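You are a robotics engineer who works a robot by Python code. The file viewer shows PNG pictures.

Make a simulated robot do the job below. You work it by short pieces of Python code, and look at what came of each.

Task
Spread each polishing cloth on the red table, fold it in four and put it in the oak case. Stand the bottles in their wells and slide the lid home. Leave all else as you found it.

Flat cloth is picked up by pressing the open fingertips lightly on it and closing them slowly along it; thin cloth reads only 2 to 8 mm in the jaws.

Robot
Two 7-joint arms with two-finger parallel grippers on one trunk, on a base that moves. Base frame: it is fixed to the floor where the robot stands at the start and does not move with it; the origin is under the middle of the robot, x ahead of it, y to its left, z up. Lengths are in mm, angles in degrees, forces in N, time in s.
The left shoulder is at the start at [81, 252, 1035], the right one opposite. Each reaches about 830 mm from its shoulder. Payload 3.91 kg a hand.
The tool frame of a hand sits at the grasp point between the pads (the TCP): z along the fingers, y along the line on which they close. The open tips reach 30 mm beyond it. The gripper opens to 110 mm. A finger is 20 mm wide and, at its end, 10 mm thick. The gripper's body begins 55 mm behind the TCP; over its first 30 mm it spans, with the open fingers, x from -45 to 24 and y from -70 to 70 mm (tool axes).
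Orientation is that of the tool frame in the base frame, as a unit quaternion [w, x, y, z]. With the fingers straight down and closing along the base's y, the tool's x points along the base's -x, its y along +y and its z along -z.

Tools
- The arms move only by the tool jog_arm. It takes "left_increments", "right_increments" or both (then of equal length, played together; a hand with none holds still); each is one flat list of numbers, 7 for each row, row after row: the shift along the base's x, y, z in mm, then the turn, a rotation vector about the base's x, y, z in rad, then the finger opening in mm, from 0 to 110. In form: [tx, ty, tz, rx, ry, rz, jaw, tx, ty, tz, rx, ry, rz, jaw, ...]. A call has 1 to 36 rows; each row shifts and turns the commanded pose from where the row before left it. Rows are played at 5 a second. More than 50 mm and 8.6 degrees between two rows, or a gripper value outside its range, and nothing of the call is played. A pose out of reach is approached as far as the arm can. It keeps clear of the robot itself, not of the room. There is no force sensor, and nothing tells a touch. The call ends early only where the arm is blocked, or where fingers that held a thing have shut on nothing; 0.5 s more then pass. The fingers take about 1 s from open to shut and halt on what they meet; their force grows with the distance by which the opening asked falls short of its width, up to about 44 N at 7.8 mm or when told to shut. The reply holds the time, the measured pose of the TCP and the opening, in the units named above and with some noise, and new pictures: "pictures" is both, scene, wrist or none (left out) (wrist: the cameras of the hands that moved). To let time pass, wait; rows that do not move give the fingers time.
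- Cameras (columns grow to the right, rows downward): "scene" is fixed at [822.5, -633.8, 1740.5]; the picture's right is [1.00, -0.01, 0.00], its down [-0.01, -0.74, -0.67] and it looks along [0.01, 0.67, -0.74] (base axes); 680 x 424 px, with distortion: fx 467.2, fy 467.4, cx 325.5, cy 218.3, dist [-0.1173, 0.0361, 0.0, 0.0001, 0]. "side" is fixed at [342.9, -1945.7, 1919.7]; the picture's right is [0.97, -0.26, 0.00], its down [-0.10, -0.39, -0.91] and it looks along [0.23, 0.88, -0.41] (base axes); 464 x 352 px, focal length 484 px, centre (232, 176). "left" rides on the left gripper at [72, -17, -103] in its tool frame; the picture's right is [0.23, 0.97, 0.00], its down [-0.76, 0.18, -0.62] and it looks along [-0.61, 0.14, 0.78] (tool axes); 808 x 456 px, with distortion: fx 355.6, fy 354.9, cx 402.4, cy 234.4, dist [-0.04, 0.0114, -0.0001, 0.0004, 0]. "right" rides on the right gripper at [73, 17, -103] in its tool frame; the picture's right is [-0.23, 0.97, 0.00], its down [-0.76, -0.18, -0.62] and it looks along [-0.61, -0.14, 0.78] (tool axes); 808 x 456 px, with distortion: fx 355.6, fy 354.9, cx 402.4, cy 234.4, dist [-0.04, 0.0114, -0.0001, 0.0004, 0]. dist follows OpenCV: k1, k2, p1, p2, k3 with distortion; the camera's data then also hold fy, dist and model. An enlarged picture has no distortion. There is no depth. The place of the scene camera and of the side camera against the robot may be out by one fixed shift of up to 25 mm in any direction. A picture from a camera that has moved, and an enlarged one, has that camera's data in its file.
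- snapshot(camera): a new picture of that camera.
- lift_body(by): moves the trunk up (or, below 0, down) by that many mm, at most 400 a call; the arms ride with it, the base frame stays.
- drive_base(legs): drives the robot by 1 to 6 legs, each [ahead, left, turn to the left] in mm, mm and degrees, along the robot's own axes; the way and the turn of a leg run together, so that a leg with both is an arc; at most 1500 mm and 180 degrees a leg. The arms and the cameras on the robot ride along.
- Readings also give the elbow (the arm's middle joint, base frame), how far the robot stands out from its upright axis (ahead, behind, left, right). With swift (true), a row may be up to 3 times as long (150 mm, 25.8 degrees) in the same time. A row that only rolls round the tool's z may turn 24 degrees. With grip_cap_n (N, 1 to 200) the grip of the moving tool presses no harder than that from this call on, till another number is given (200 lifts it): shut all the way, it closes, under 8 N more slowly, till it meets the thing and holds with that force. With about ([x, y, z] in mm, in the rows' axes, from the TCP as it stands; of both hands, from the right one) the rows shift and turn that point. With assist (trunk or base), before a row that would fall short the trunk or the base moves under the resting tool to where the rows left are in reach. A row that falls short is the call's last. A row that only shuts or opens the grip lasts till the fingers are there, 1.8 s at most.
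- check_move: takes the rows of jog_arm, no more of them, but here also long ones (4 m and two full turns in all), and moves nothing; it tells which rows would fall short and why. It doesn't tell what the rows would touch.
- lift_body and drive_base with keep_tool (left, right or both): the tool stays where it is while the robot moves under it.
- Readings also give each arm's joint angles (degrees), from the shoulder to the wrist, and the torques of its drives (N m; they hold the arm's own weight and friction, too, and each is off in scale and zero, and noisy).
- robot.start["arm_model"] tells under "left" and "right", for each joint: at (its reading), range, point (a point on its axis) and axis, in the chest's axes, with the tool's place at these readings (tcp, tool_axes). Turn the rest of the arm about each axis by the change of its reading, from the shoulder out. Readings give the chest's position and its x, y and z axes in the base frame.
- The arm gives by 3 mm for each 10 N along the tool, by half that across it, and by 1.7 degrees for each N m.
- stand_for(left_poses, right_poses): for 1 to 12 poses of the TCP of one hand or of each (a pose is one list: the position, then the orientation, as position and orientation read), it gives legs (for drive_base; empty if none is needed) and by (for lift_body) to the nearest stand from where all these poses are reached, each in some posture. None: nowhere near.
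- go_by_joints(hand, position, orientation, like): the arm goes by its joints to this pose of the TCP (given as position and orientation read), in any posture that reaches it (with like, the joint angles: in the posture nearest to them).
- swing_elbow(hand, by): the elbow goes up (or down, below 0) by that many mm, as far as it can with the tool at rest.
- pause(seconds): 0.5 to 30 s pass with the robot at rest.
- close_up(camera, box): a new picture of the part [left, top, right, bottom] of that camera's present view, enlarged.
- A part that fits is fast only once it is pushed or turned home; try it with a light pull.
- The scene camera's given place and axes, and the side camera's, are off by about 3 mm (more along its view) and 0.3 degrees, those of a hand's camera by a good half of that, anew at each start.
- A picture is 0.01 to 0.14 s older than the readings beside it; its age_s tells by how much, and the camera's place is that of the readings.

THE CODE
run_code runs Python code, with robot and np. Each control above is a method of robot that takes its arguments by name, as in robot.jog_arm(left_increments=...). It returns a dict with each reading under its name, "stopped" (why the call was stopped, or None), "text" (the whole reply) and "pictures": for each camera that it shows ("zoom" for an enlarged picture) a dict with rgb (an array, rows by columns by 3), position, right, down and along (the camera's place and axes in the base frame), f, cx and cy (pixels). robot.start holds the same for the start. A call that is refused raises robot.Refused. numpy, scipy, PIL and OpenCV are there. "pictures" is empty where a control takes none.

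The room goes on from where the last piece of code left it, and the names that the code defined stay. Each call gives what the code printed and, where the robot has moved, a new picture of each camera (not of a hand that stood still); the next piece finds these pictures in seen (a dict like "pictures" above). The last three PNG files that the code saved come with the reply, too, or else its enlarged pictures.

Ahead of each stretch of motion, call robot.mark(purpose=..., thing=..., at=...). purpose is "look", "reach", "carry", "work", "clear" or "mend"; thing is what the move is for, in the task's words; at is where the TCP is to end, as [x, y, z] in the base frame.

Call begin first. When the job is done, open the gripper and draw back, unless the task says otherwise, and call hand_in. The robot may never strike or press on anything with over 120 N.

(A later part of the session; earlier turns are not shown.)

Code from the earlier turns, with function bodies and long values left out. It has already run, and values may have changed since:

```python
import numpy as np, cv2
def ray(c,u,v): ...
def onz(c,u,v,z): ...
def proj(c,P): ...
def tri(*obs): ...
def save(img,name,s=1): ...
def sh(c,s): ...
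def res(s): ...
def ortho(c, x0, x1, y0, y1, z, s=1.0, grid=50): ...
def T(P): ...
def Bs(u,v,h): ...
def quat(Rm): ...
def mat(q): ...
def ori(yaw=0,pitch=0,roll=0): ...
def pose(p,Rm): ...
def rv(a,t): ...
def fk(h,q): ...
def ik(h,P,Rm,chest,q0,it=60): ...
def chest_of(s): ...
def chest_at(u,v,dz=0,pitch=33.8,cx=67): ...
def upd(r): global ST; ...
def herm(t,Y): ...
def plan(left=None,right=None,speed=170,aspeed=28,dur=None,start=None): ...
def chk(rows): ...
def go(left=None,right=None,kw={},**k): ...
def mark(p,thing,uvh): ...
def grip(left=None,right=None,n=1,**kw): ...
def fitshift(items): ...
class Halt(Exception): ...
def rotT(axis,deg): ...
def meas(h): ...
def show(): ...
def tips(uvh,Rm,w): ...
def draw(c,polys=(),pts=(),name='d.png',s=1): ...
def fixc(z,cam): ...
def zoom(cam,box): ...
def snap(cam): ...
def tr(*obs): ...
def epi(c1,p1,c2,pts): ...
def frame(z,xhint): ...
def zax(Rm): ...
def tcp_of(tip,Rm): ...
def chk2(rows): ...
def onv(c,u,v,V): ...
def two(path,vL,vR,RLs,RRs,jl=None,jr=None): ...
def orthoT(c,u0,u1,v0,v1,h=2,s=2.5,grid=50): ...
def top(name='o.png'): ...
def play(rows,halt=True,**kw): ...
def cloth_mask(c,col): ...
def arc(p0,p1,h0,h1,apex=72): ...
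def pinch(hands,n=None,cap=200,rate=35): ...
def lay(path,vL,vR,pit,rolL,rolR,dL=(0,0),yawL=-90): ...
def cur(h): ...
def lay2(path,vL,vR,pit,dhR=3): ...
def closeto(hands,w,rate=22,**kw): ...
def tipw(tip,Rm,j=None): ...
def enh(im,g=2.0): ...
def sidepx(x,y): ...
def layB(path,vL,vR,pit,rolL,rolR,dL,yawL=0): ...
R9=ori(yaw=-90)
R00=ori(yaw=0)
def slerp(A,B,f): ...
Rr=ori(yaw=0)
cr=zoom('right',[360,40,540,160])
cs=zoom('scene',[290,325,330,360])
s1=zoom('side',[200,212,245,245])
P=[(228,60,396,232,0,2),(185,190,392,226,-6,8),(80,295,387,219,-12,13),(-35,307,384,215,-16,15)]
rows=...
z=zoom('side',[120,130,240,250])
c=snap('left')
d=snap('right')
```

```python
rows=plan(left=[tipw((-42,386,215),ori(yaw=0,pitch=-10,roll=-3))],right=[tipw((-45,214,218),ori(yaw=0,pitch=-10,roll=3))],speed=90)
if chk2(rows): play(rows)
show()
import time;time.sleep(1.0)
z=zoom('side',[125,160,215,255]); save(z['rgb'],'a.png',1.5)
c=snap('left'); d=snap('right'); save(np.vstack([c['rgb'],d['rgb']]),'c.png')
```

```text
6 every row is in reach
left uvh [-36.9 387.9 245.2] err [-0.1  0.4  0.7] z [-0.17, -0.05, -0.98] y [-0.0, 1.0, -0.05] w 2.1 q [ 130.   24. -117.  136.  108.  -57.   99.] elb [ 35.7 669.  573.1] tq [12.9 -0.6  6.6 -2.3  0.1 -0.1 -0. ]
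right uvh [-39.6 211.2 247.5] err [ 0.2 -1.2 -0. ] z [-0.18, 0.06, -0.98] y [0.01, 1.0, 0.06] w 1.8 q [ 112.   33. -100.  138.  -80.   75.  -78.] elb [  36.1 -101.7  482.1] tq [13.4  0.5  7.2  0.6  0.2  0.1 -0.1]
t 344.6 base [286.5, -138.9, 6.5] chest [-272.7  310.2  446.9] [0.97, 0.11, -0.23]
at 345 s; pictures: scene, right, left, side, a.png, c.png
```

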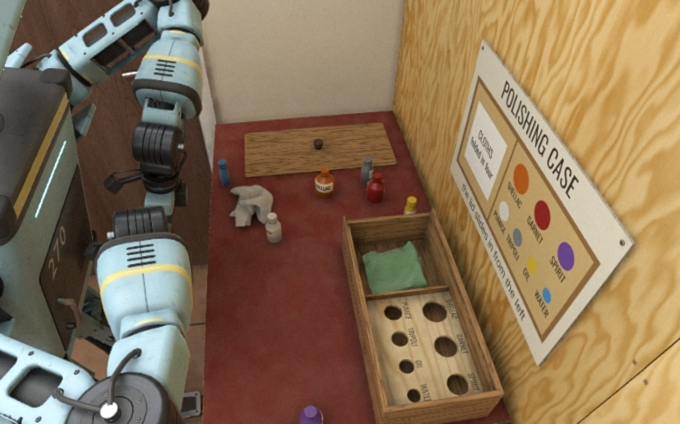

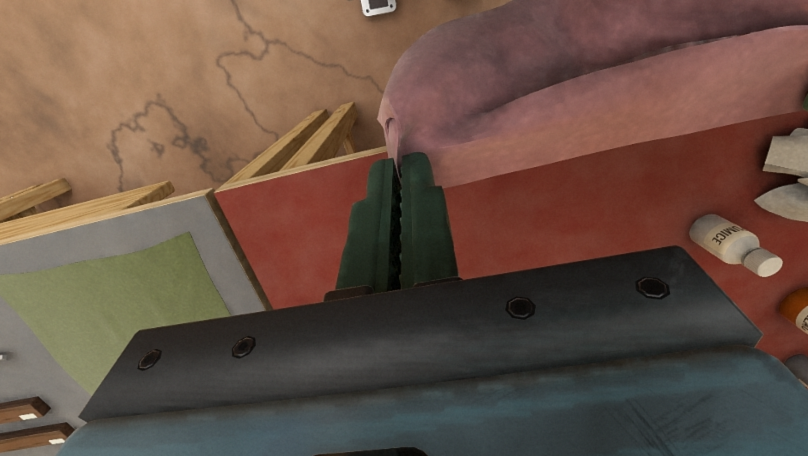

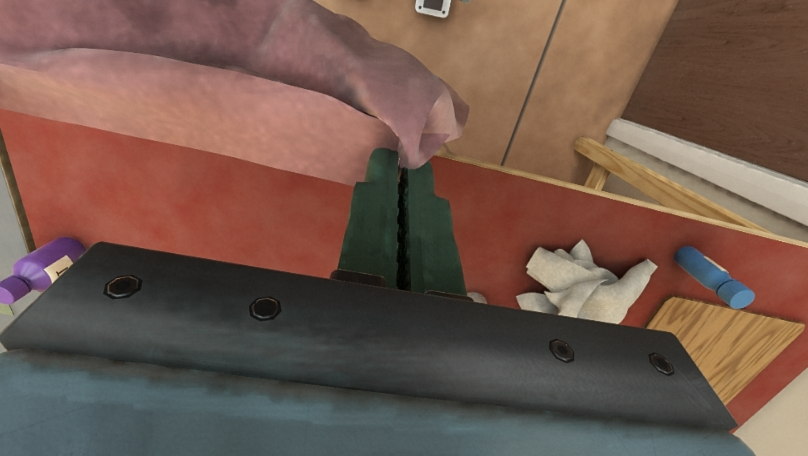

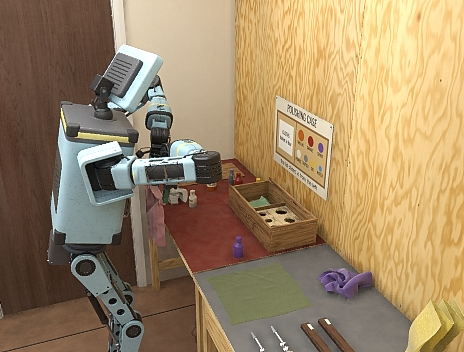

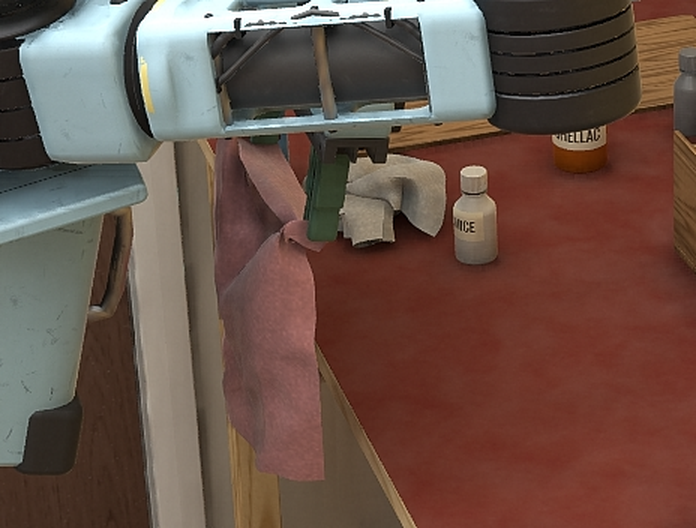

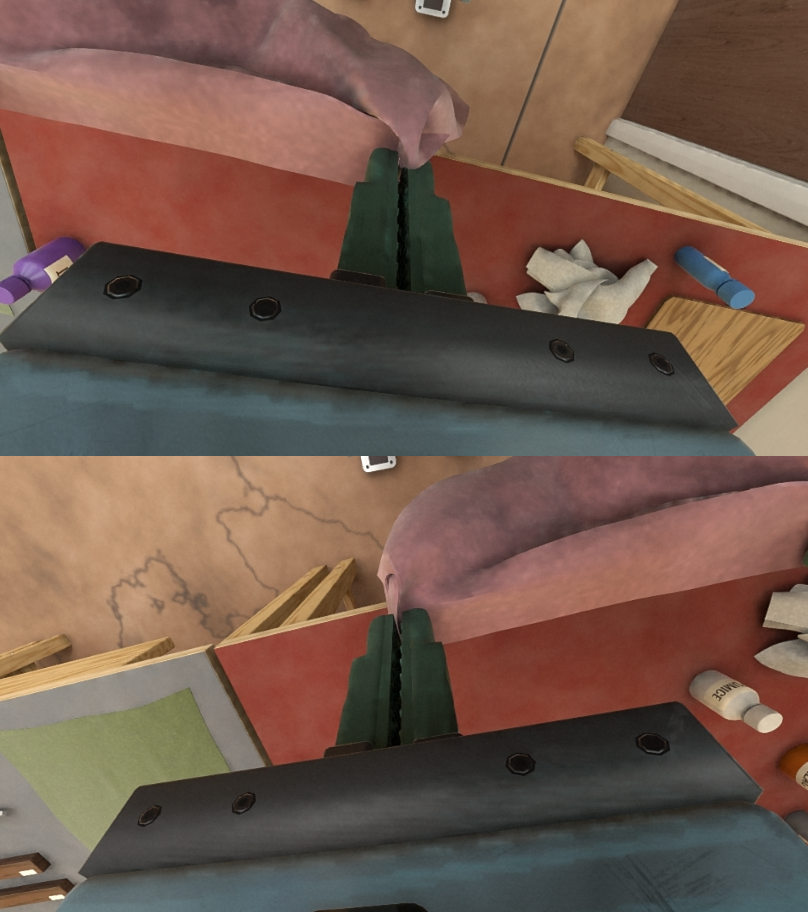

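```python
mark('work','pink polishing cloth: spread it',(267,386,42))
P=[(10,180,-4,15),(75,130,4,15),(190,55,8,8),(267,12,0,0)]
rows=plan(left=[tipw((u,386,h),ori(yaw=y*0.6,pitch=p)) for (u,h,p,y) in P],
          right=[tipw((u,214,h+3),ori(yaw=-y,pitch=p)) for (u,h,p,y) in P],speed=[90,110,120,80])
if chk2(rows): play(rows)
show()
z=zoom('side',[150,190,250,265]); save(z['rgb'],'a.png',2)
c=snap('left'); d=snap('right'); save(np.vstack([c['rgb'],d['rgb']]),'c.png')
```

```text
19 every row is in reach
left uvh [266.4 386.4  41.9] err [-0.6  0.4 -0.1] z [0.0, 0.0, -1.0] y [0.0, 1.0, 0.0] w 2.1 q [  96.    7. -120.   59.  100.  -60.   52.] elb [ 76.8 577.3 382.9] tq [20.6 -0.2  6.1 -2.2 -0.1 -0.2 -0.1]
right uvh [266.6 213.4  45.1] err [-0.4 -0.6  0.1] z [0.0, -0.0, -1.0] y [-0.0, 1.0, -0.0] w 1.8 q [  92.   12. -110.   61.  -90.   65. -129.] elb [ 67.5  16.4 364.7] tq [20.6  0.8  7.1  0.7 -0.1  0.1 -0.1]
t 349.3 base [286.5, -138.9, 6.5] chest [-272.8  310.3  447. ] [0.97, 0.11, -0.23]
at 349 s; pictures: scene, right, left, side, a.png, c.png
```

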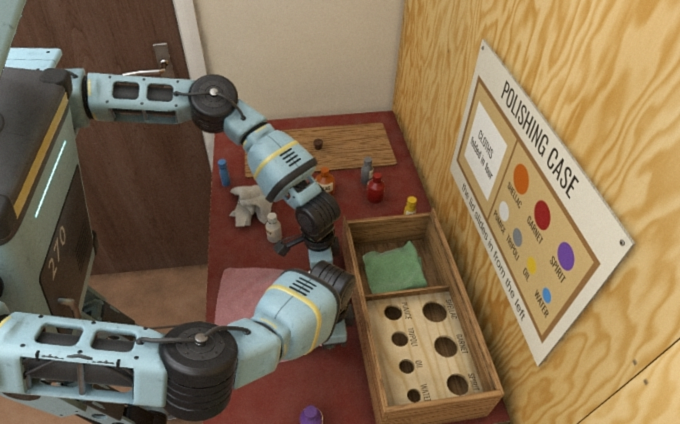

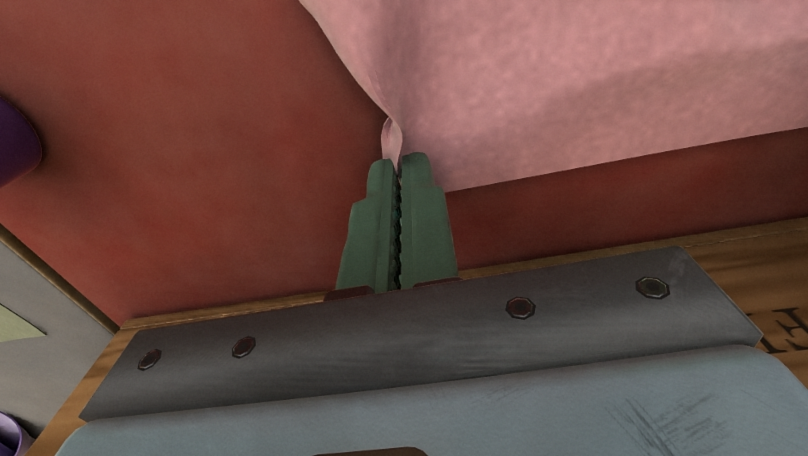

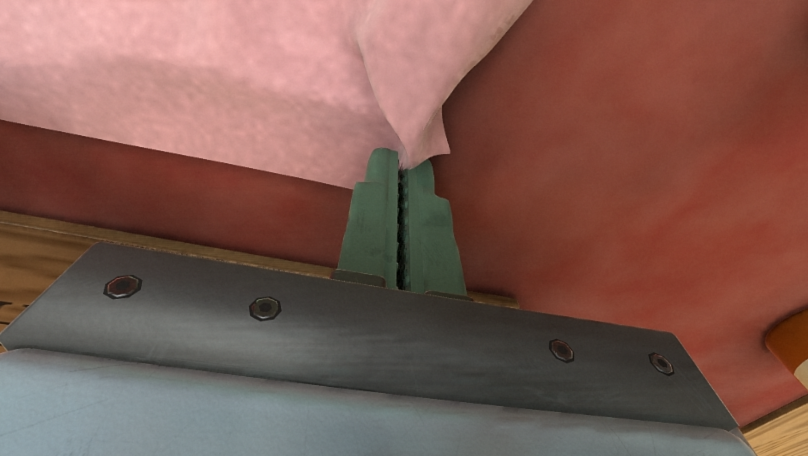

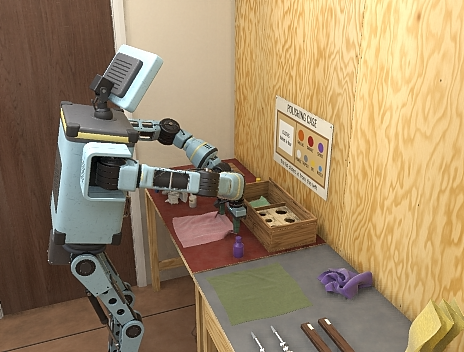

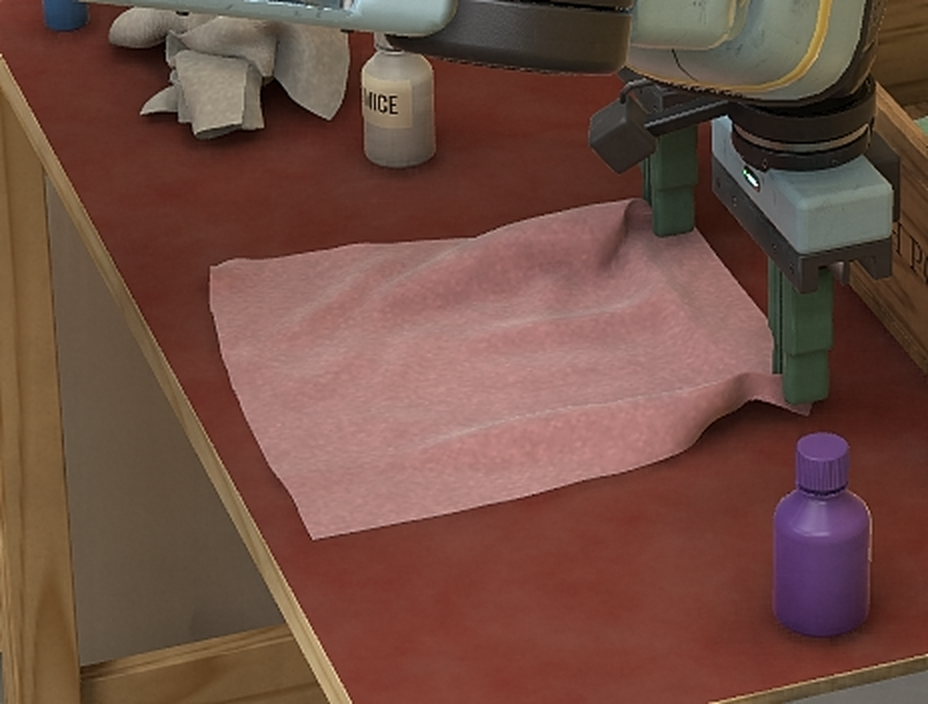

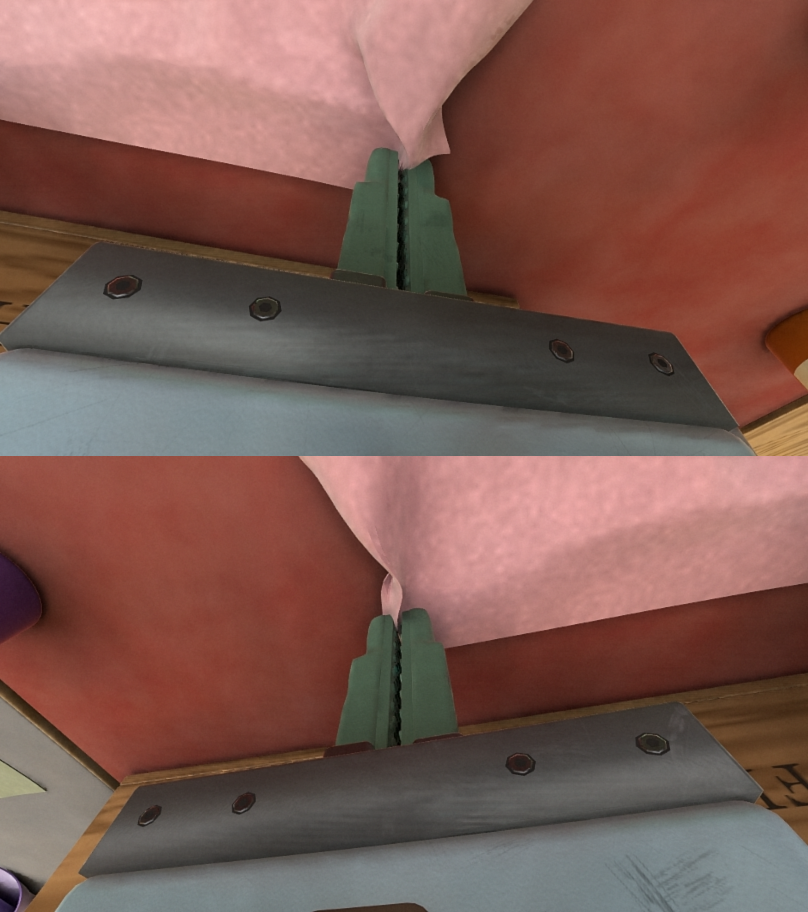

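```python
mark('work','pink polishing cloth: smooth the corners',(267,404,33))
go(left=[((267,386,33),R00,0)],right=[((267,214,36),R00,0)],speed=40)
go(left=[((267,404,33),R00,36)],right=[((267,199,36),R00,30)],dur=1.7)
show()
z=zoom('side',[150,190,250,265]); save(z['rgb'],'a.png',2)
c=snap('left'); d=snap('right'); save(np.vstack([c['rgb'],d['rgb']]),'c.png')
```

```text
left uvh [266.6 404.3  35. ] err [-0.4  0.3  2. ] z [0.0, 0.0, -1.0] y [-0.0, 1.0, 0.0] w 36.1 q [  96.    9. -122.   60.  100.  -58.   51.] elb [ 76.4 588.7 383. ] tq [17.8  0.3  5.4 -2.  -0.  -0.3 -0.1]
right uvh [267.4 199.6  38.4] err [0.4 0.6 2.4] z [0.0, 0.01, -1.0] y [-0.0, 1.0, 0.01] w 30.2 q [  91.   14. -110.   62.  -90.   64. -130.] elb [ 66.2   6.5 360.9] tq [17.1  1.2  5.2  0.3 -0.3  0.3 -0.2]
t 352.1 base [286.5, -138.9, 6.5] chest [-272.9  310.2  446.4] [0.97, 0.11, -0.23]
at 352 s; pictures: scene, right, left, side, a.png, c.png
```

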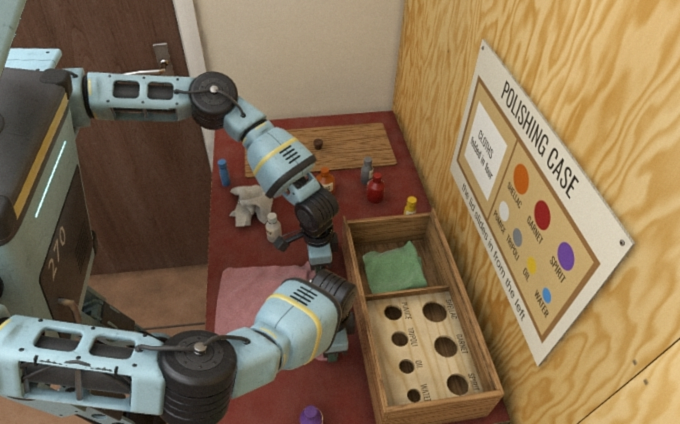

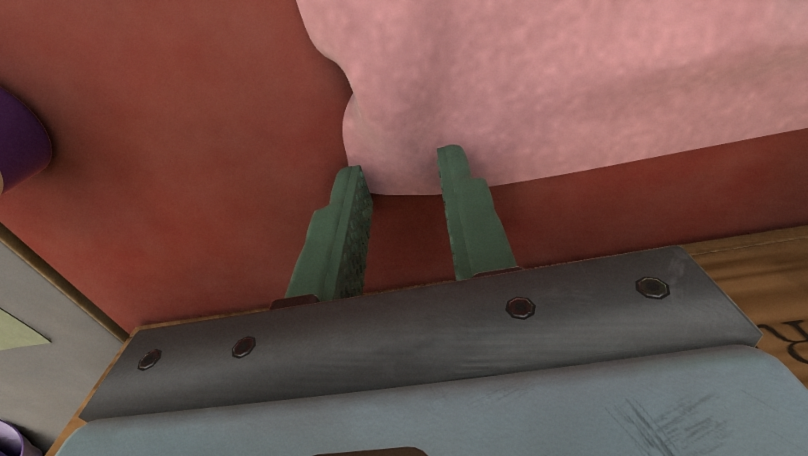

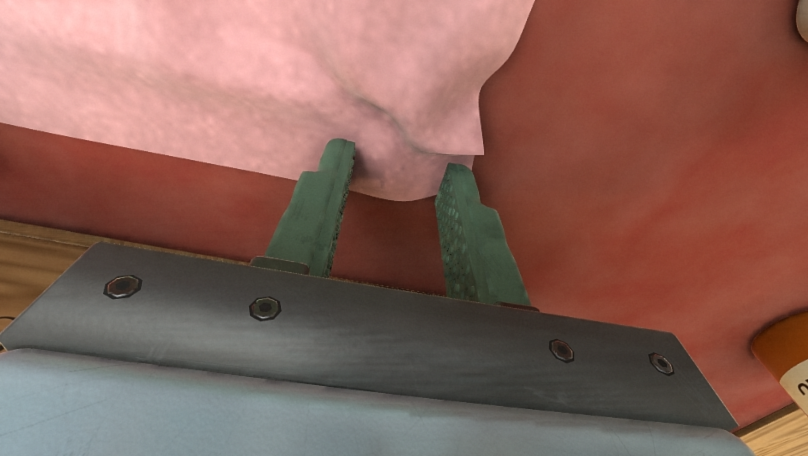

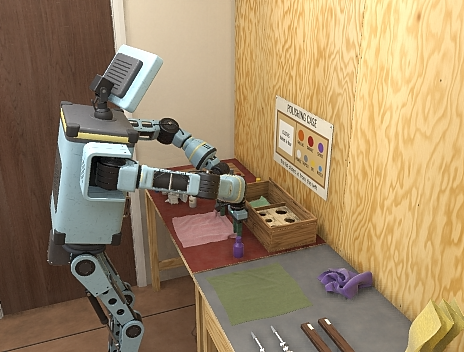

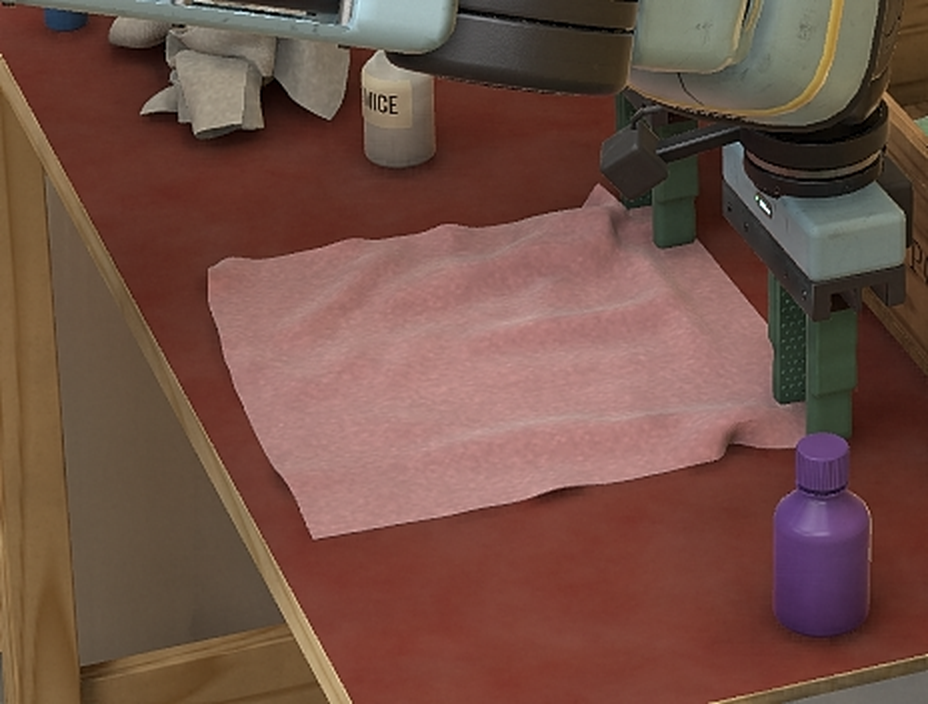

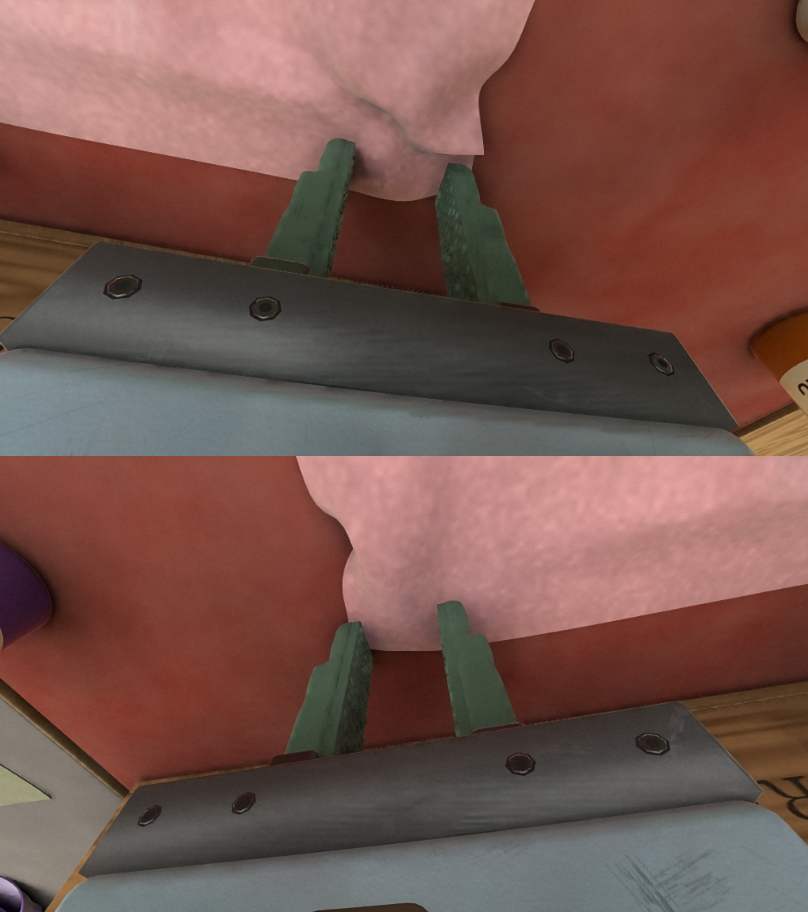

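```python
mark('reach','pink polishing cloth: middles of its side edges',(150,412,105))
rows=plan(left=[((266,404,70),ori(yaw=-3),38),((205,410,115),ori(yaw=-48),42),((150,412,105),R9,46)],
          right=[((266,199,73),ori(yaw=-3),32),((205,188,120),ori(yaw=-48),40),((150,182,108),R9,46)],speed=[80,150,150],aspeed=38)
if chk2(rows): play(rows)
show()
a=top()
cl=snap('left');cr=snap('right')
save(np.hstack([orthoT(cl,-10,340,250,500,4,2.4),orthoT(cr,-10,340,100,250,4,2.4)]),'b.png')
z=zoom('side',[150,190,250,265]); save(z['rgb'],'a.png',2)
```

```text
17 every row is in reach
left uvh [149.7 412.6 105.4] err [-0.3  0.6  0.4] z [-0.0, -0.0, -1.0] y [1.0, -0.0, -0.0] w 45.0 q [ 108.   22. -123.  101.   89.  -59.  -12.] elb [ 65.3 664.4 454.1] tq [16.4 -0.3  8.  -1.8  0.  -0.2 -0.1]
right uvh [150.6 181.2 108. ] err [ 0.6 -0.8  0. ] z [-0.0, -0.0, -1.0] y [1.0, -0.0, -0.0] w 46.0 q [ 102.   29. -113.  103.  -97.   67.  -15.] elb [ 47.4 -81.8 421.9] tq [16.7 -0.1  8.3  1.1  0.   0.1 -0.2]
t 356.0 base [286.5, -138.9, 6.5] chest [-273.   310.1  447. ] [0.97, 0.11, -0.23]
at 356 s; pictures: scene, right, left, side, o.png, b.png, a.png
```

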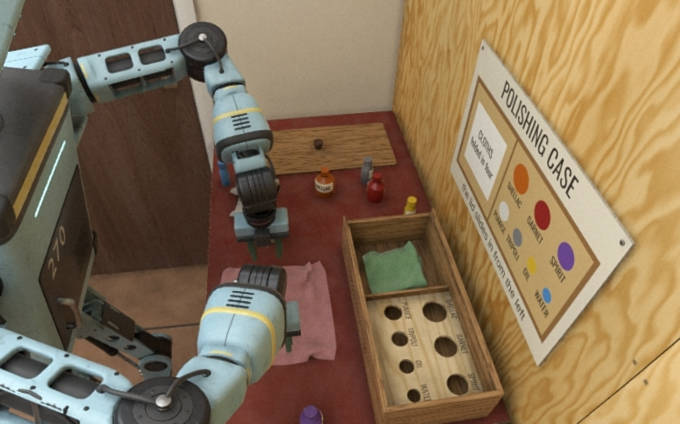

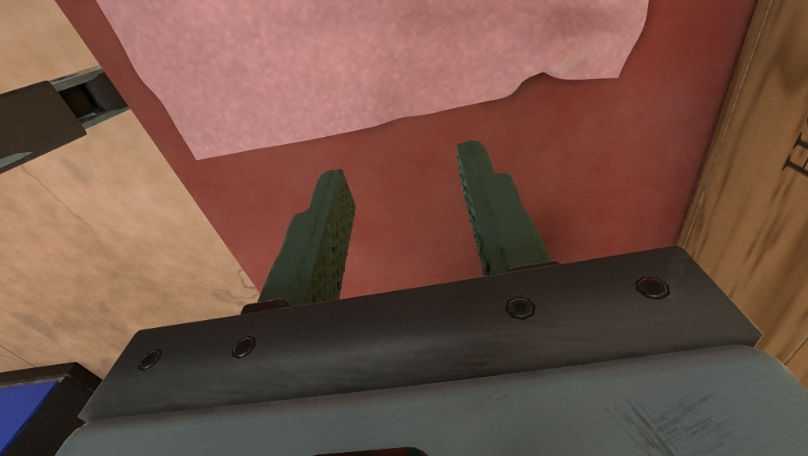

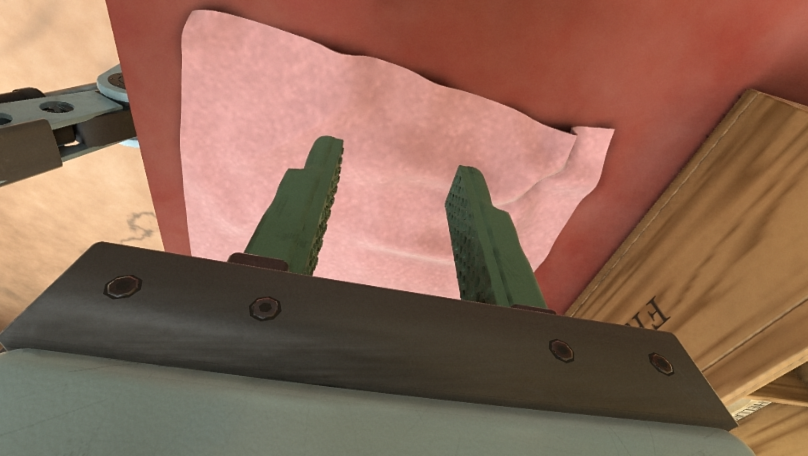

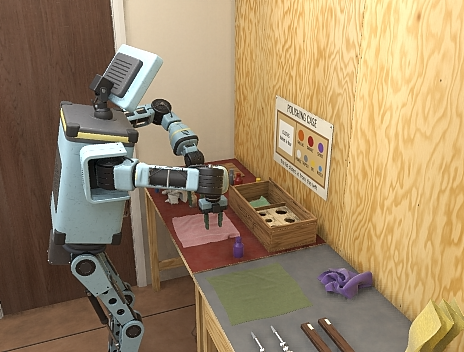

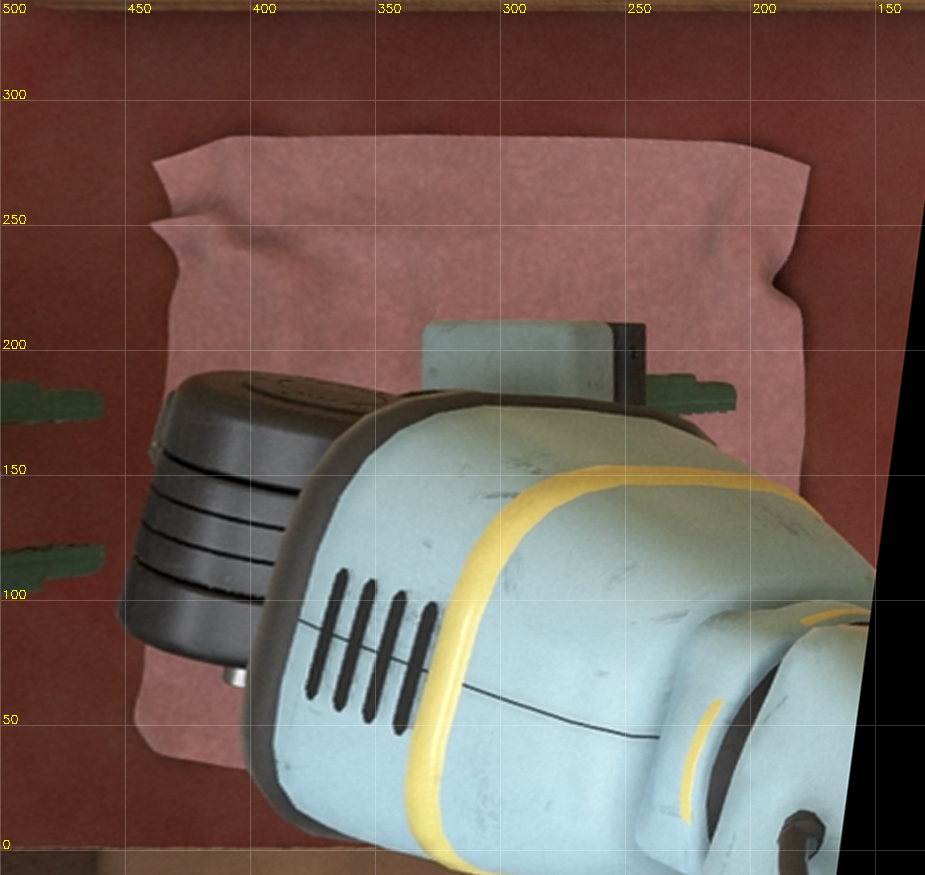

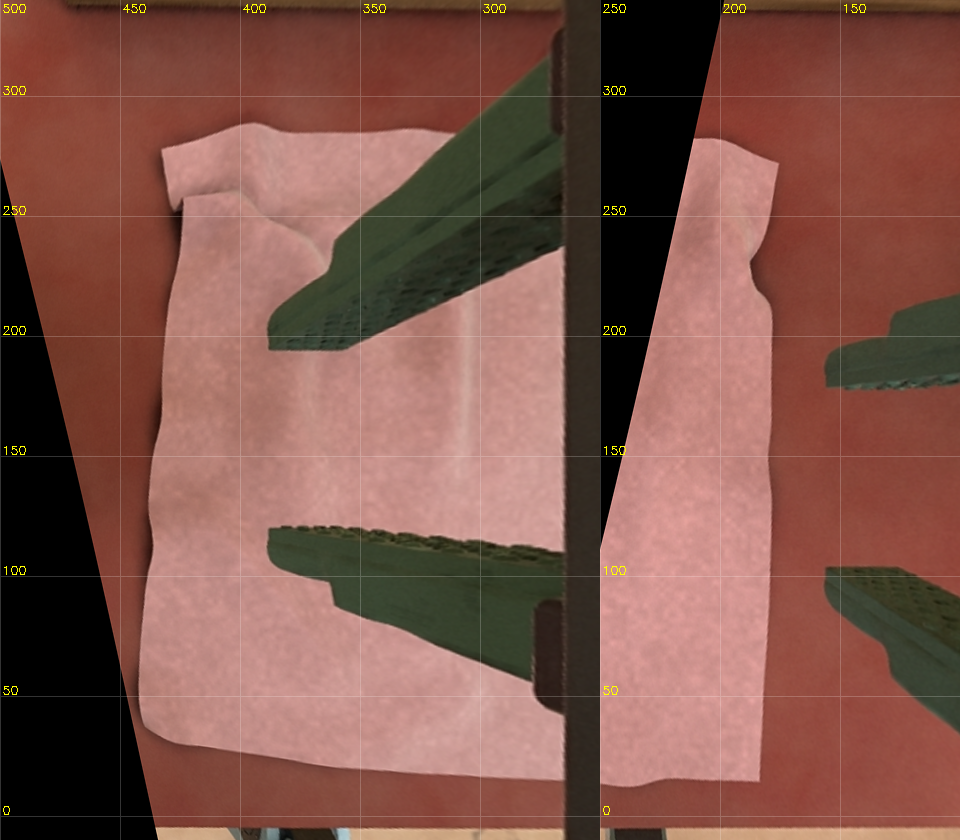

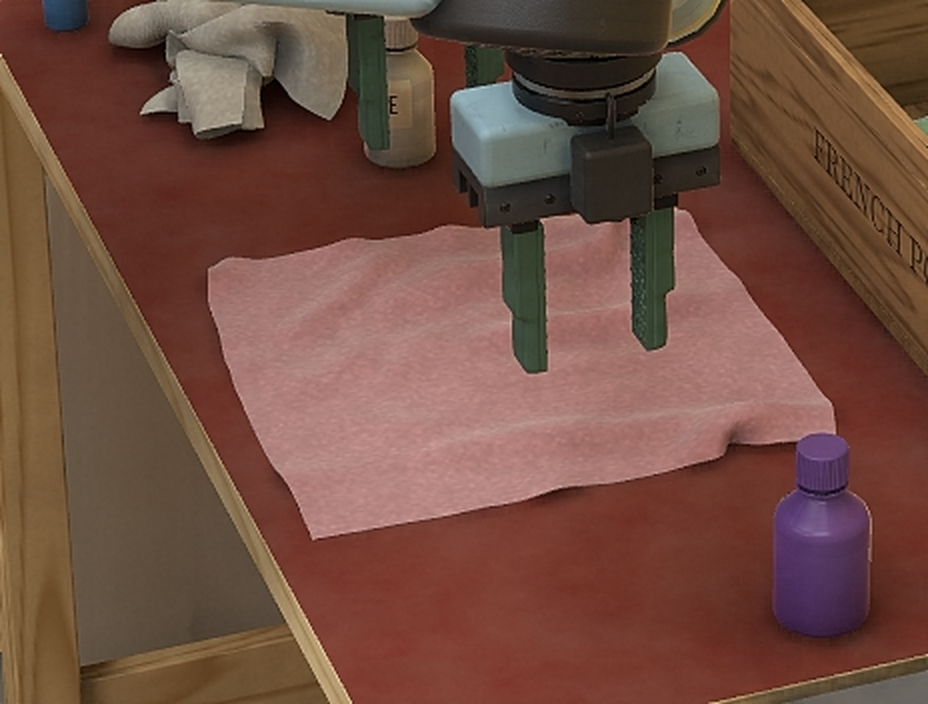

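```python
mark('reach','pink polishing cloth: middles of its side edges',(159,420,32.5))
R93=ori(yaw=-93)
go(left=[((159,420,52),R93,46),((159,420,32.7),R93,46)],right=[((147.5,195,55),R93,46),((147.5,195,35.5),R93,46)],speed=[110,40])
mark('work','pink polishing cloth: first fold',(159,420,32.5))
closeto(['left','right'],20,rate=22)
show()
c=snap('left'); d=snap('right'); save(np.vstack([c['rgb'],d['rgb']]),'b.png')
pinch(['left','right'],rate=22)
show()
c=snap('left'); d=snap('right'); save(np.vstack([c['rgb'],d['rgb']]),'c.png')
```

```text
left uvh [158.8 420.2  35.4] err [-0.2  0.2  2.7] z [0.0, 0.0, -1.0] y [1.0, -0.05, 0.0] w 19.0 q [ 100.   20. -125.   92.   85.  -54.  -18.] elb [ 68.8 650.8 407.9] tq [14.7  0.5  5.5 -1.6 -0.3 -0.2 -0.1]
right uvh [148.  194.8  38.4] err [ 0.5 -0.2  2.9] z [0.0, 0.0, -1.0] y [1.0, -0.06, 0.0] w 19.8 q [  94.   25. -115.   95. -103.   62.  -12.] elb [ 52.6 -57.3 377.1] tq [14.9  0.   6.3  1.6 -0.1 -0.1 -0.1]
t 359.8 base [286.5, -139.0, 6.5] chest [-273.5  309.9  446.6] [0.97, 0.11, -0.23]
left uvh [159.6 419.9  35.4] err [ 0.6 -0.1  2.7] z [0.0, 0.0, -1.0] y [1.0, -0.05, 0.0] w 1.8 q [ 100.   20. -125.   92.   84.  -54.  -17.] elb [ 68.8 650.8 407.9] tq [14.4 -0.5  5.9 -1.5 -0.1 -0.1 -0.1]
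right uvh [147.7 194.6  38.4] err [ 0.2 -0.4  2.9] z [0.0, 0.01, -1.0] y [1.0, -0.06, 0.0] w 1.8 q [  94.   25. -115.   96. -103.   62.  -11.] elb [ 51.6 -59.1 377. ] tq [14.8  1.   6.   1.2 -0.2  0.1 -0.1]
t 361.4 base [286.5, -138.9, 6.5] chest [-273.4  310.2  446.6] [0.97, 0.11, -0.23]
at 361 s; pictures: scene, right, left, side, b.png, c.png
```

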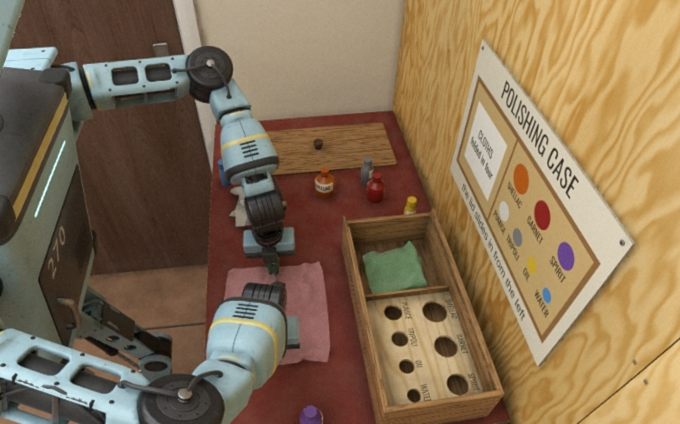

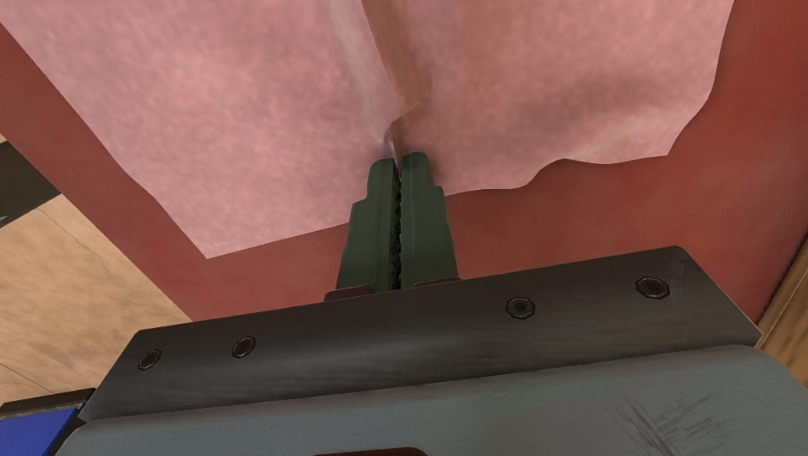

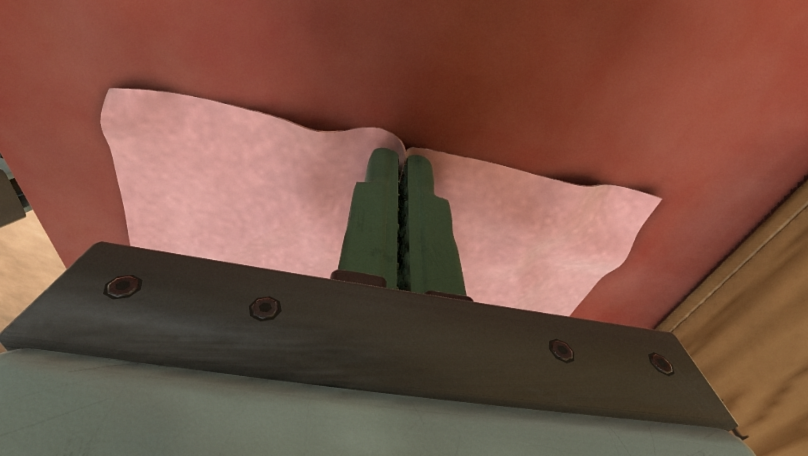

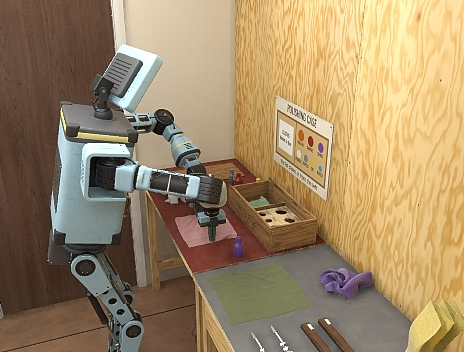

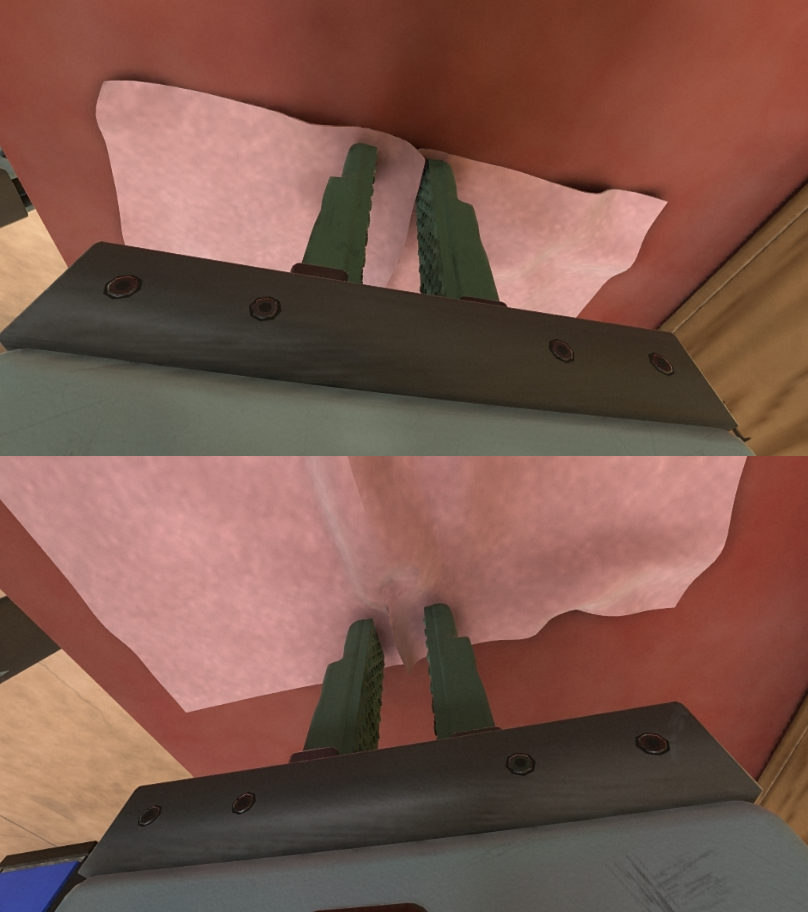

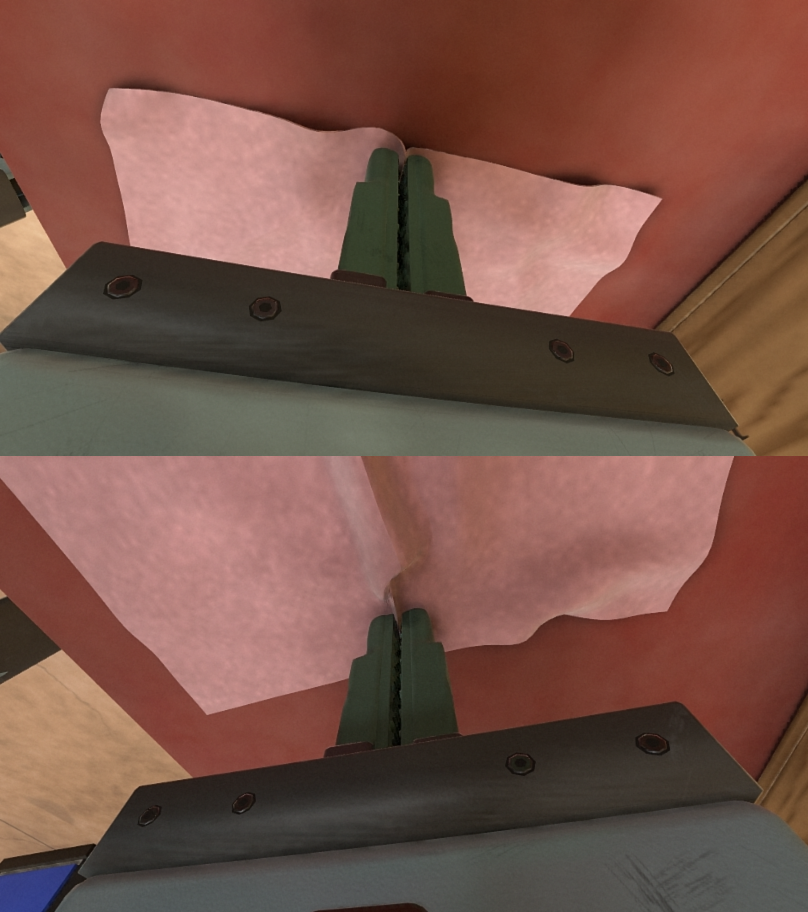

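```python
mark('work','pink polishing cloth: first fold',(65,414,172))
go(left=[((156,420,70),R93),((119,417,140),R9),((65,414,172),R9)],right=[((146,194,73),R93),((115,191,143),R9),((65,187.5,175),R9)],speed=[60,110,110])
show()
c=snap('left'); d=snap('right'); save(np.vstack([c['rgb'],d['rgb']]),'c.png')
z=zoom('side',[150,160,270,260]); save(z['rgb'],'a.png',2)
```

```text
left uvh [ 65.  414.9 172. ] err [0.  0.9 0. ] z [0.0, -0.0, -1.0] y [1.0, -0.0, 0.0] w 1.8 q [ 118.   27. -121.  123.   88.  -63.    3.] elb [ 51.2 688.2 504. ] tq [14.3  0.1  7.8 -1.6  0.  -0.3 -0.1]
right uvh [ 65.9 185.8 175.2] err [ 0.9 -1.7  0.2] z [0.0, -0.0, -1.0] y [1.0, 0.0, 0.0] w 1.8 q [ 109.   34. -110.  124.  -96.   73.    0.] elb [  36.3 -106.7  458. ] tq [15.6  0.6  7.9  1.3  0.   0.  -0.1]
t 363.9 base [286.5, -138.9, 6.5] chest [-272.   310.3  446.2] [0.97, 0.11, -0.24]
at 365 s; pictures: scene, right, left, side, c.png, a.png
```

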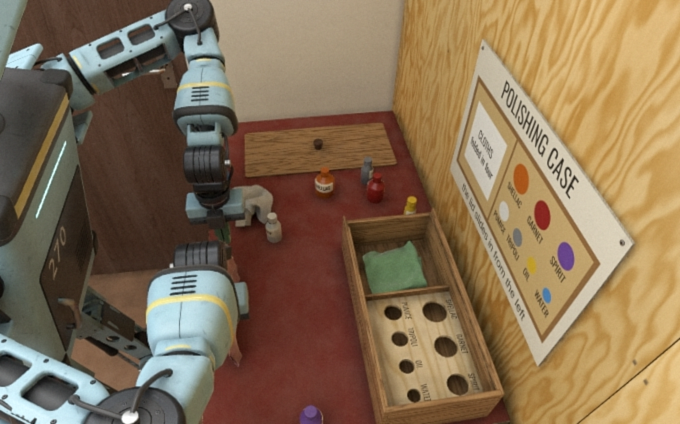

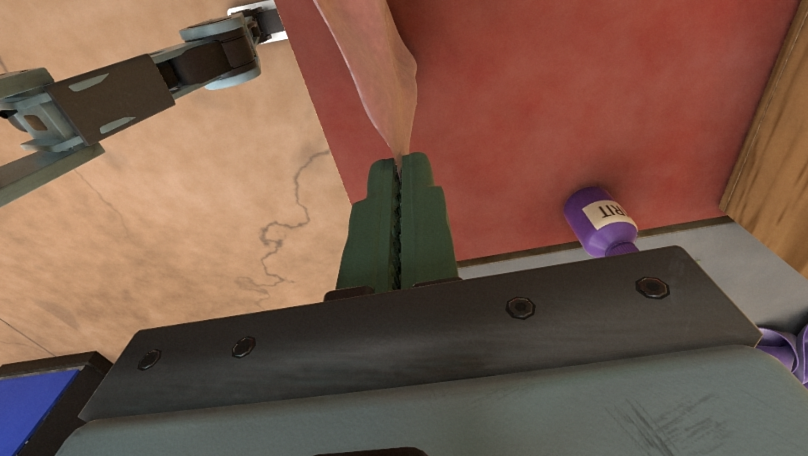

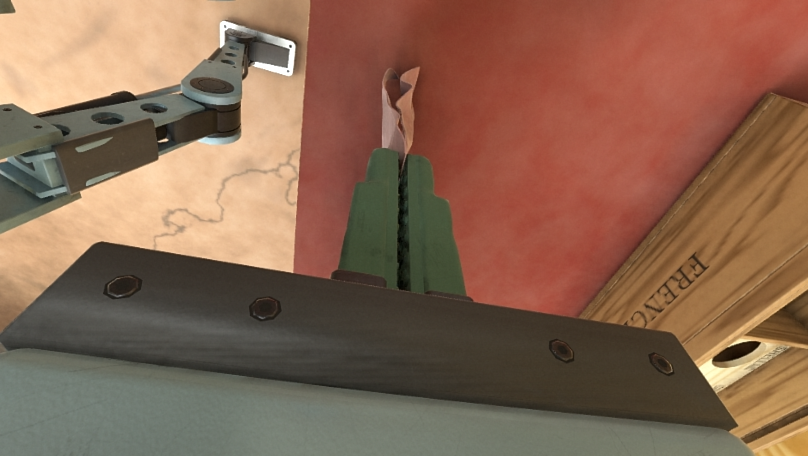

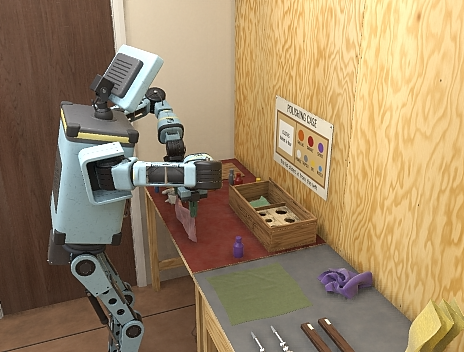

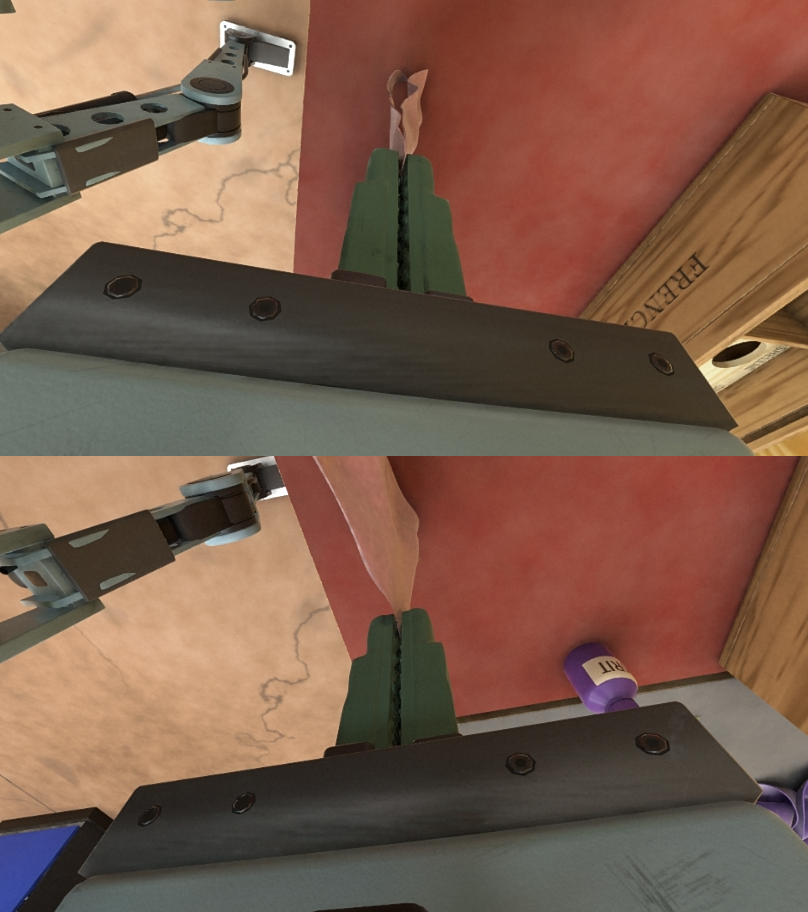

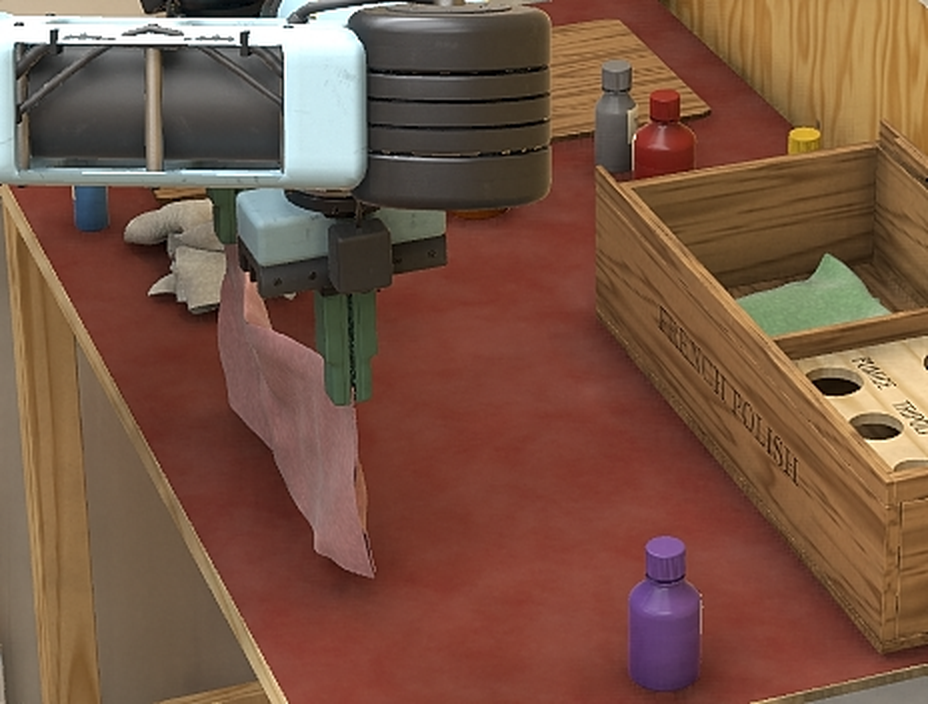

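```python
mark('work','pink polishing cloth: first fold',(229,414,46))
rows=plan(**lay2([(82,120),(130,98),(188,52),(220,17)],414,187.5,[-7,-11,-16,-18]),speed=[80,100,100,70])
if chk2(rows): play(rows)
show()
c=snap('left'); d=snap('right'); save(np.vstack([c['rgb'],d['rgb']]),'c.png')
z=zoom('side',[160,190,250,260]); save(z['rgb'],'a.png',2)
```

```text
12 every row is in reach
left uvh [229.5 415.   45.5] err [ 0.3  1.  -0. ] z [-0.31, -0.0, -0.95] y [0.95, -0.0, -0.31] w 1.8 q [  93.    9. -115.   53.  111.  -75.  -50.] elb [ 73.  585.8 365.9] tq [19.7 -1.   6.4 -2.4  0.2 -0.5 -0.1]
right uvh [230.  187.2  48. ] err [ 0.7 -0.3 -0.5] z [-0.3, 0.0, -0.95] y [0.95, 0.0, -0.3] w 1.8 q [  90.   12. -108.   54.  -76.   79.  -50.] elb [ 65.3  14.6 355.9] tq [20.9  0.4  6.1  0.8  0.1  0.2 -0.1]
t 367.9 base [286.5, -138.9, 6.5] chest [-272.7  310.1  446.8] [0.97, 0.11, -0.23]
at 368 s; pictures: scene, right, left, side, c.png, a.png
```

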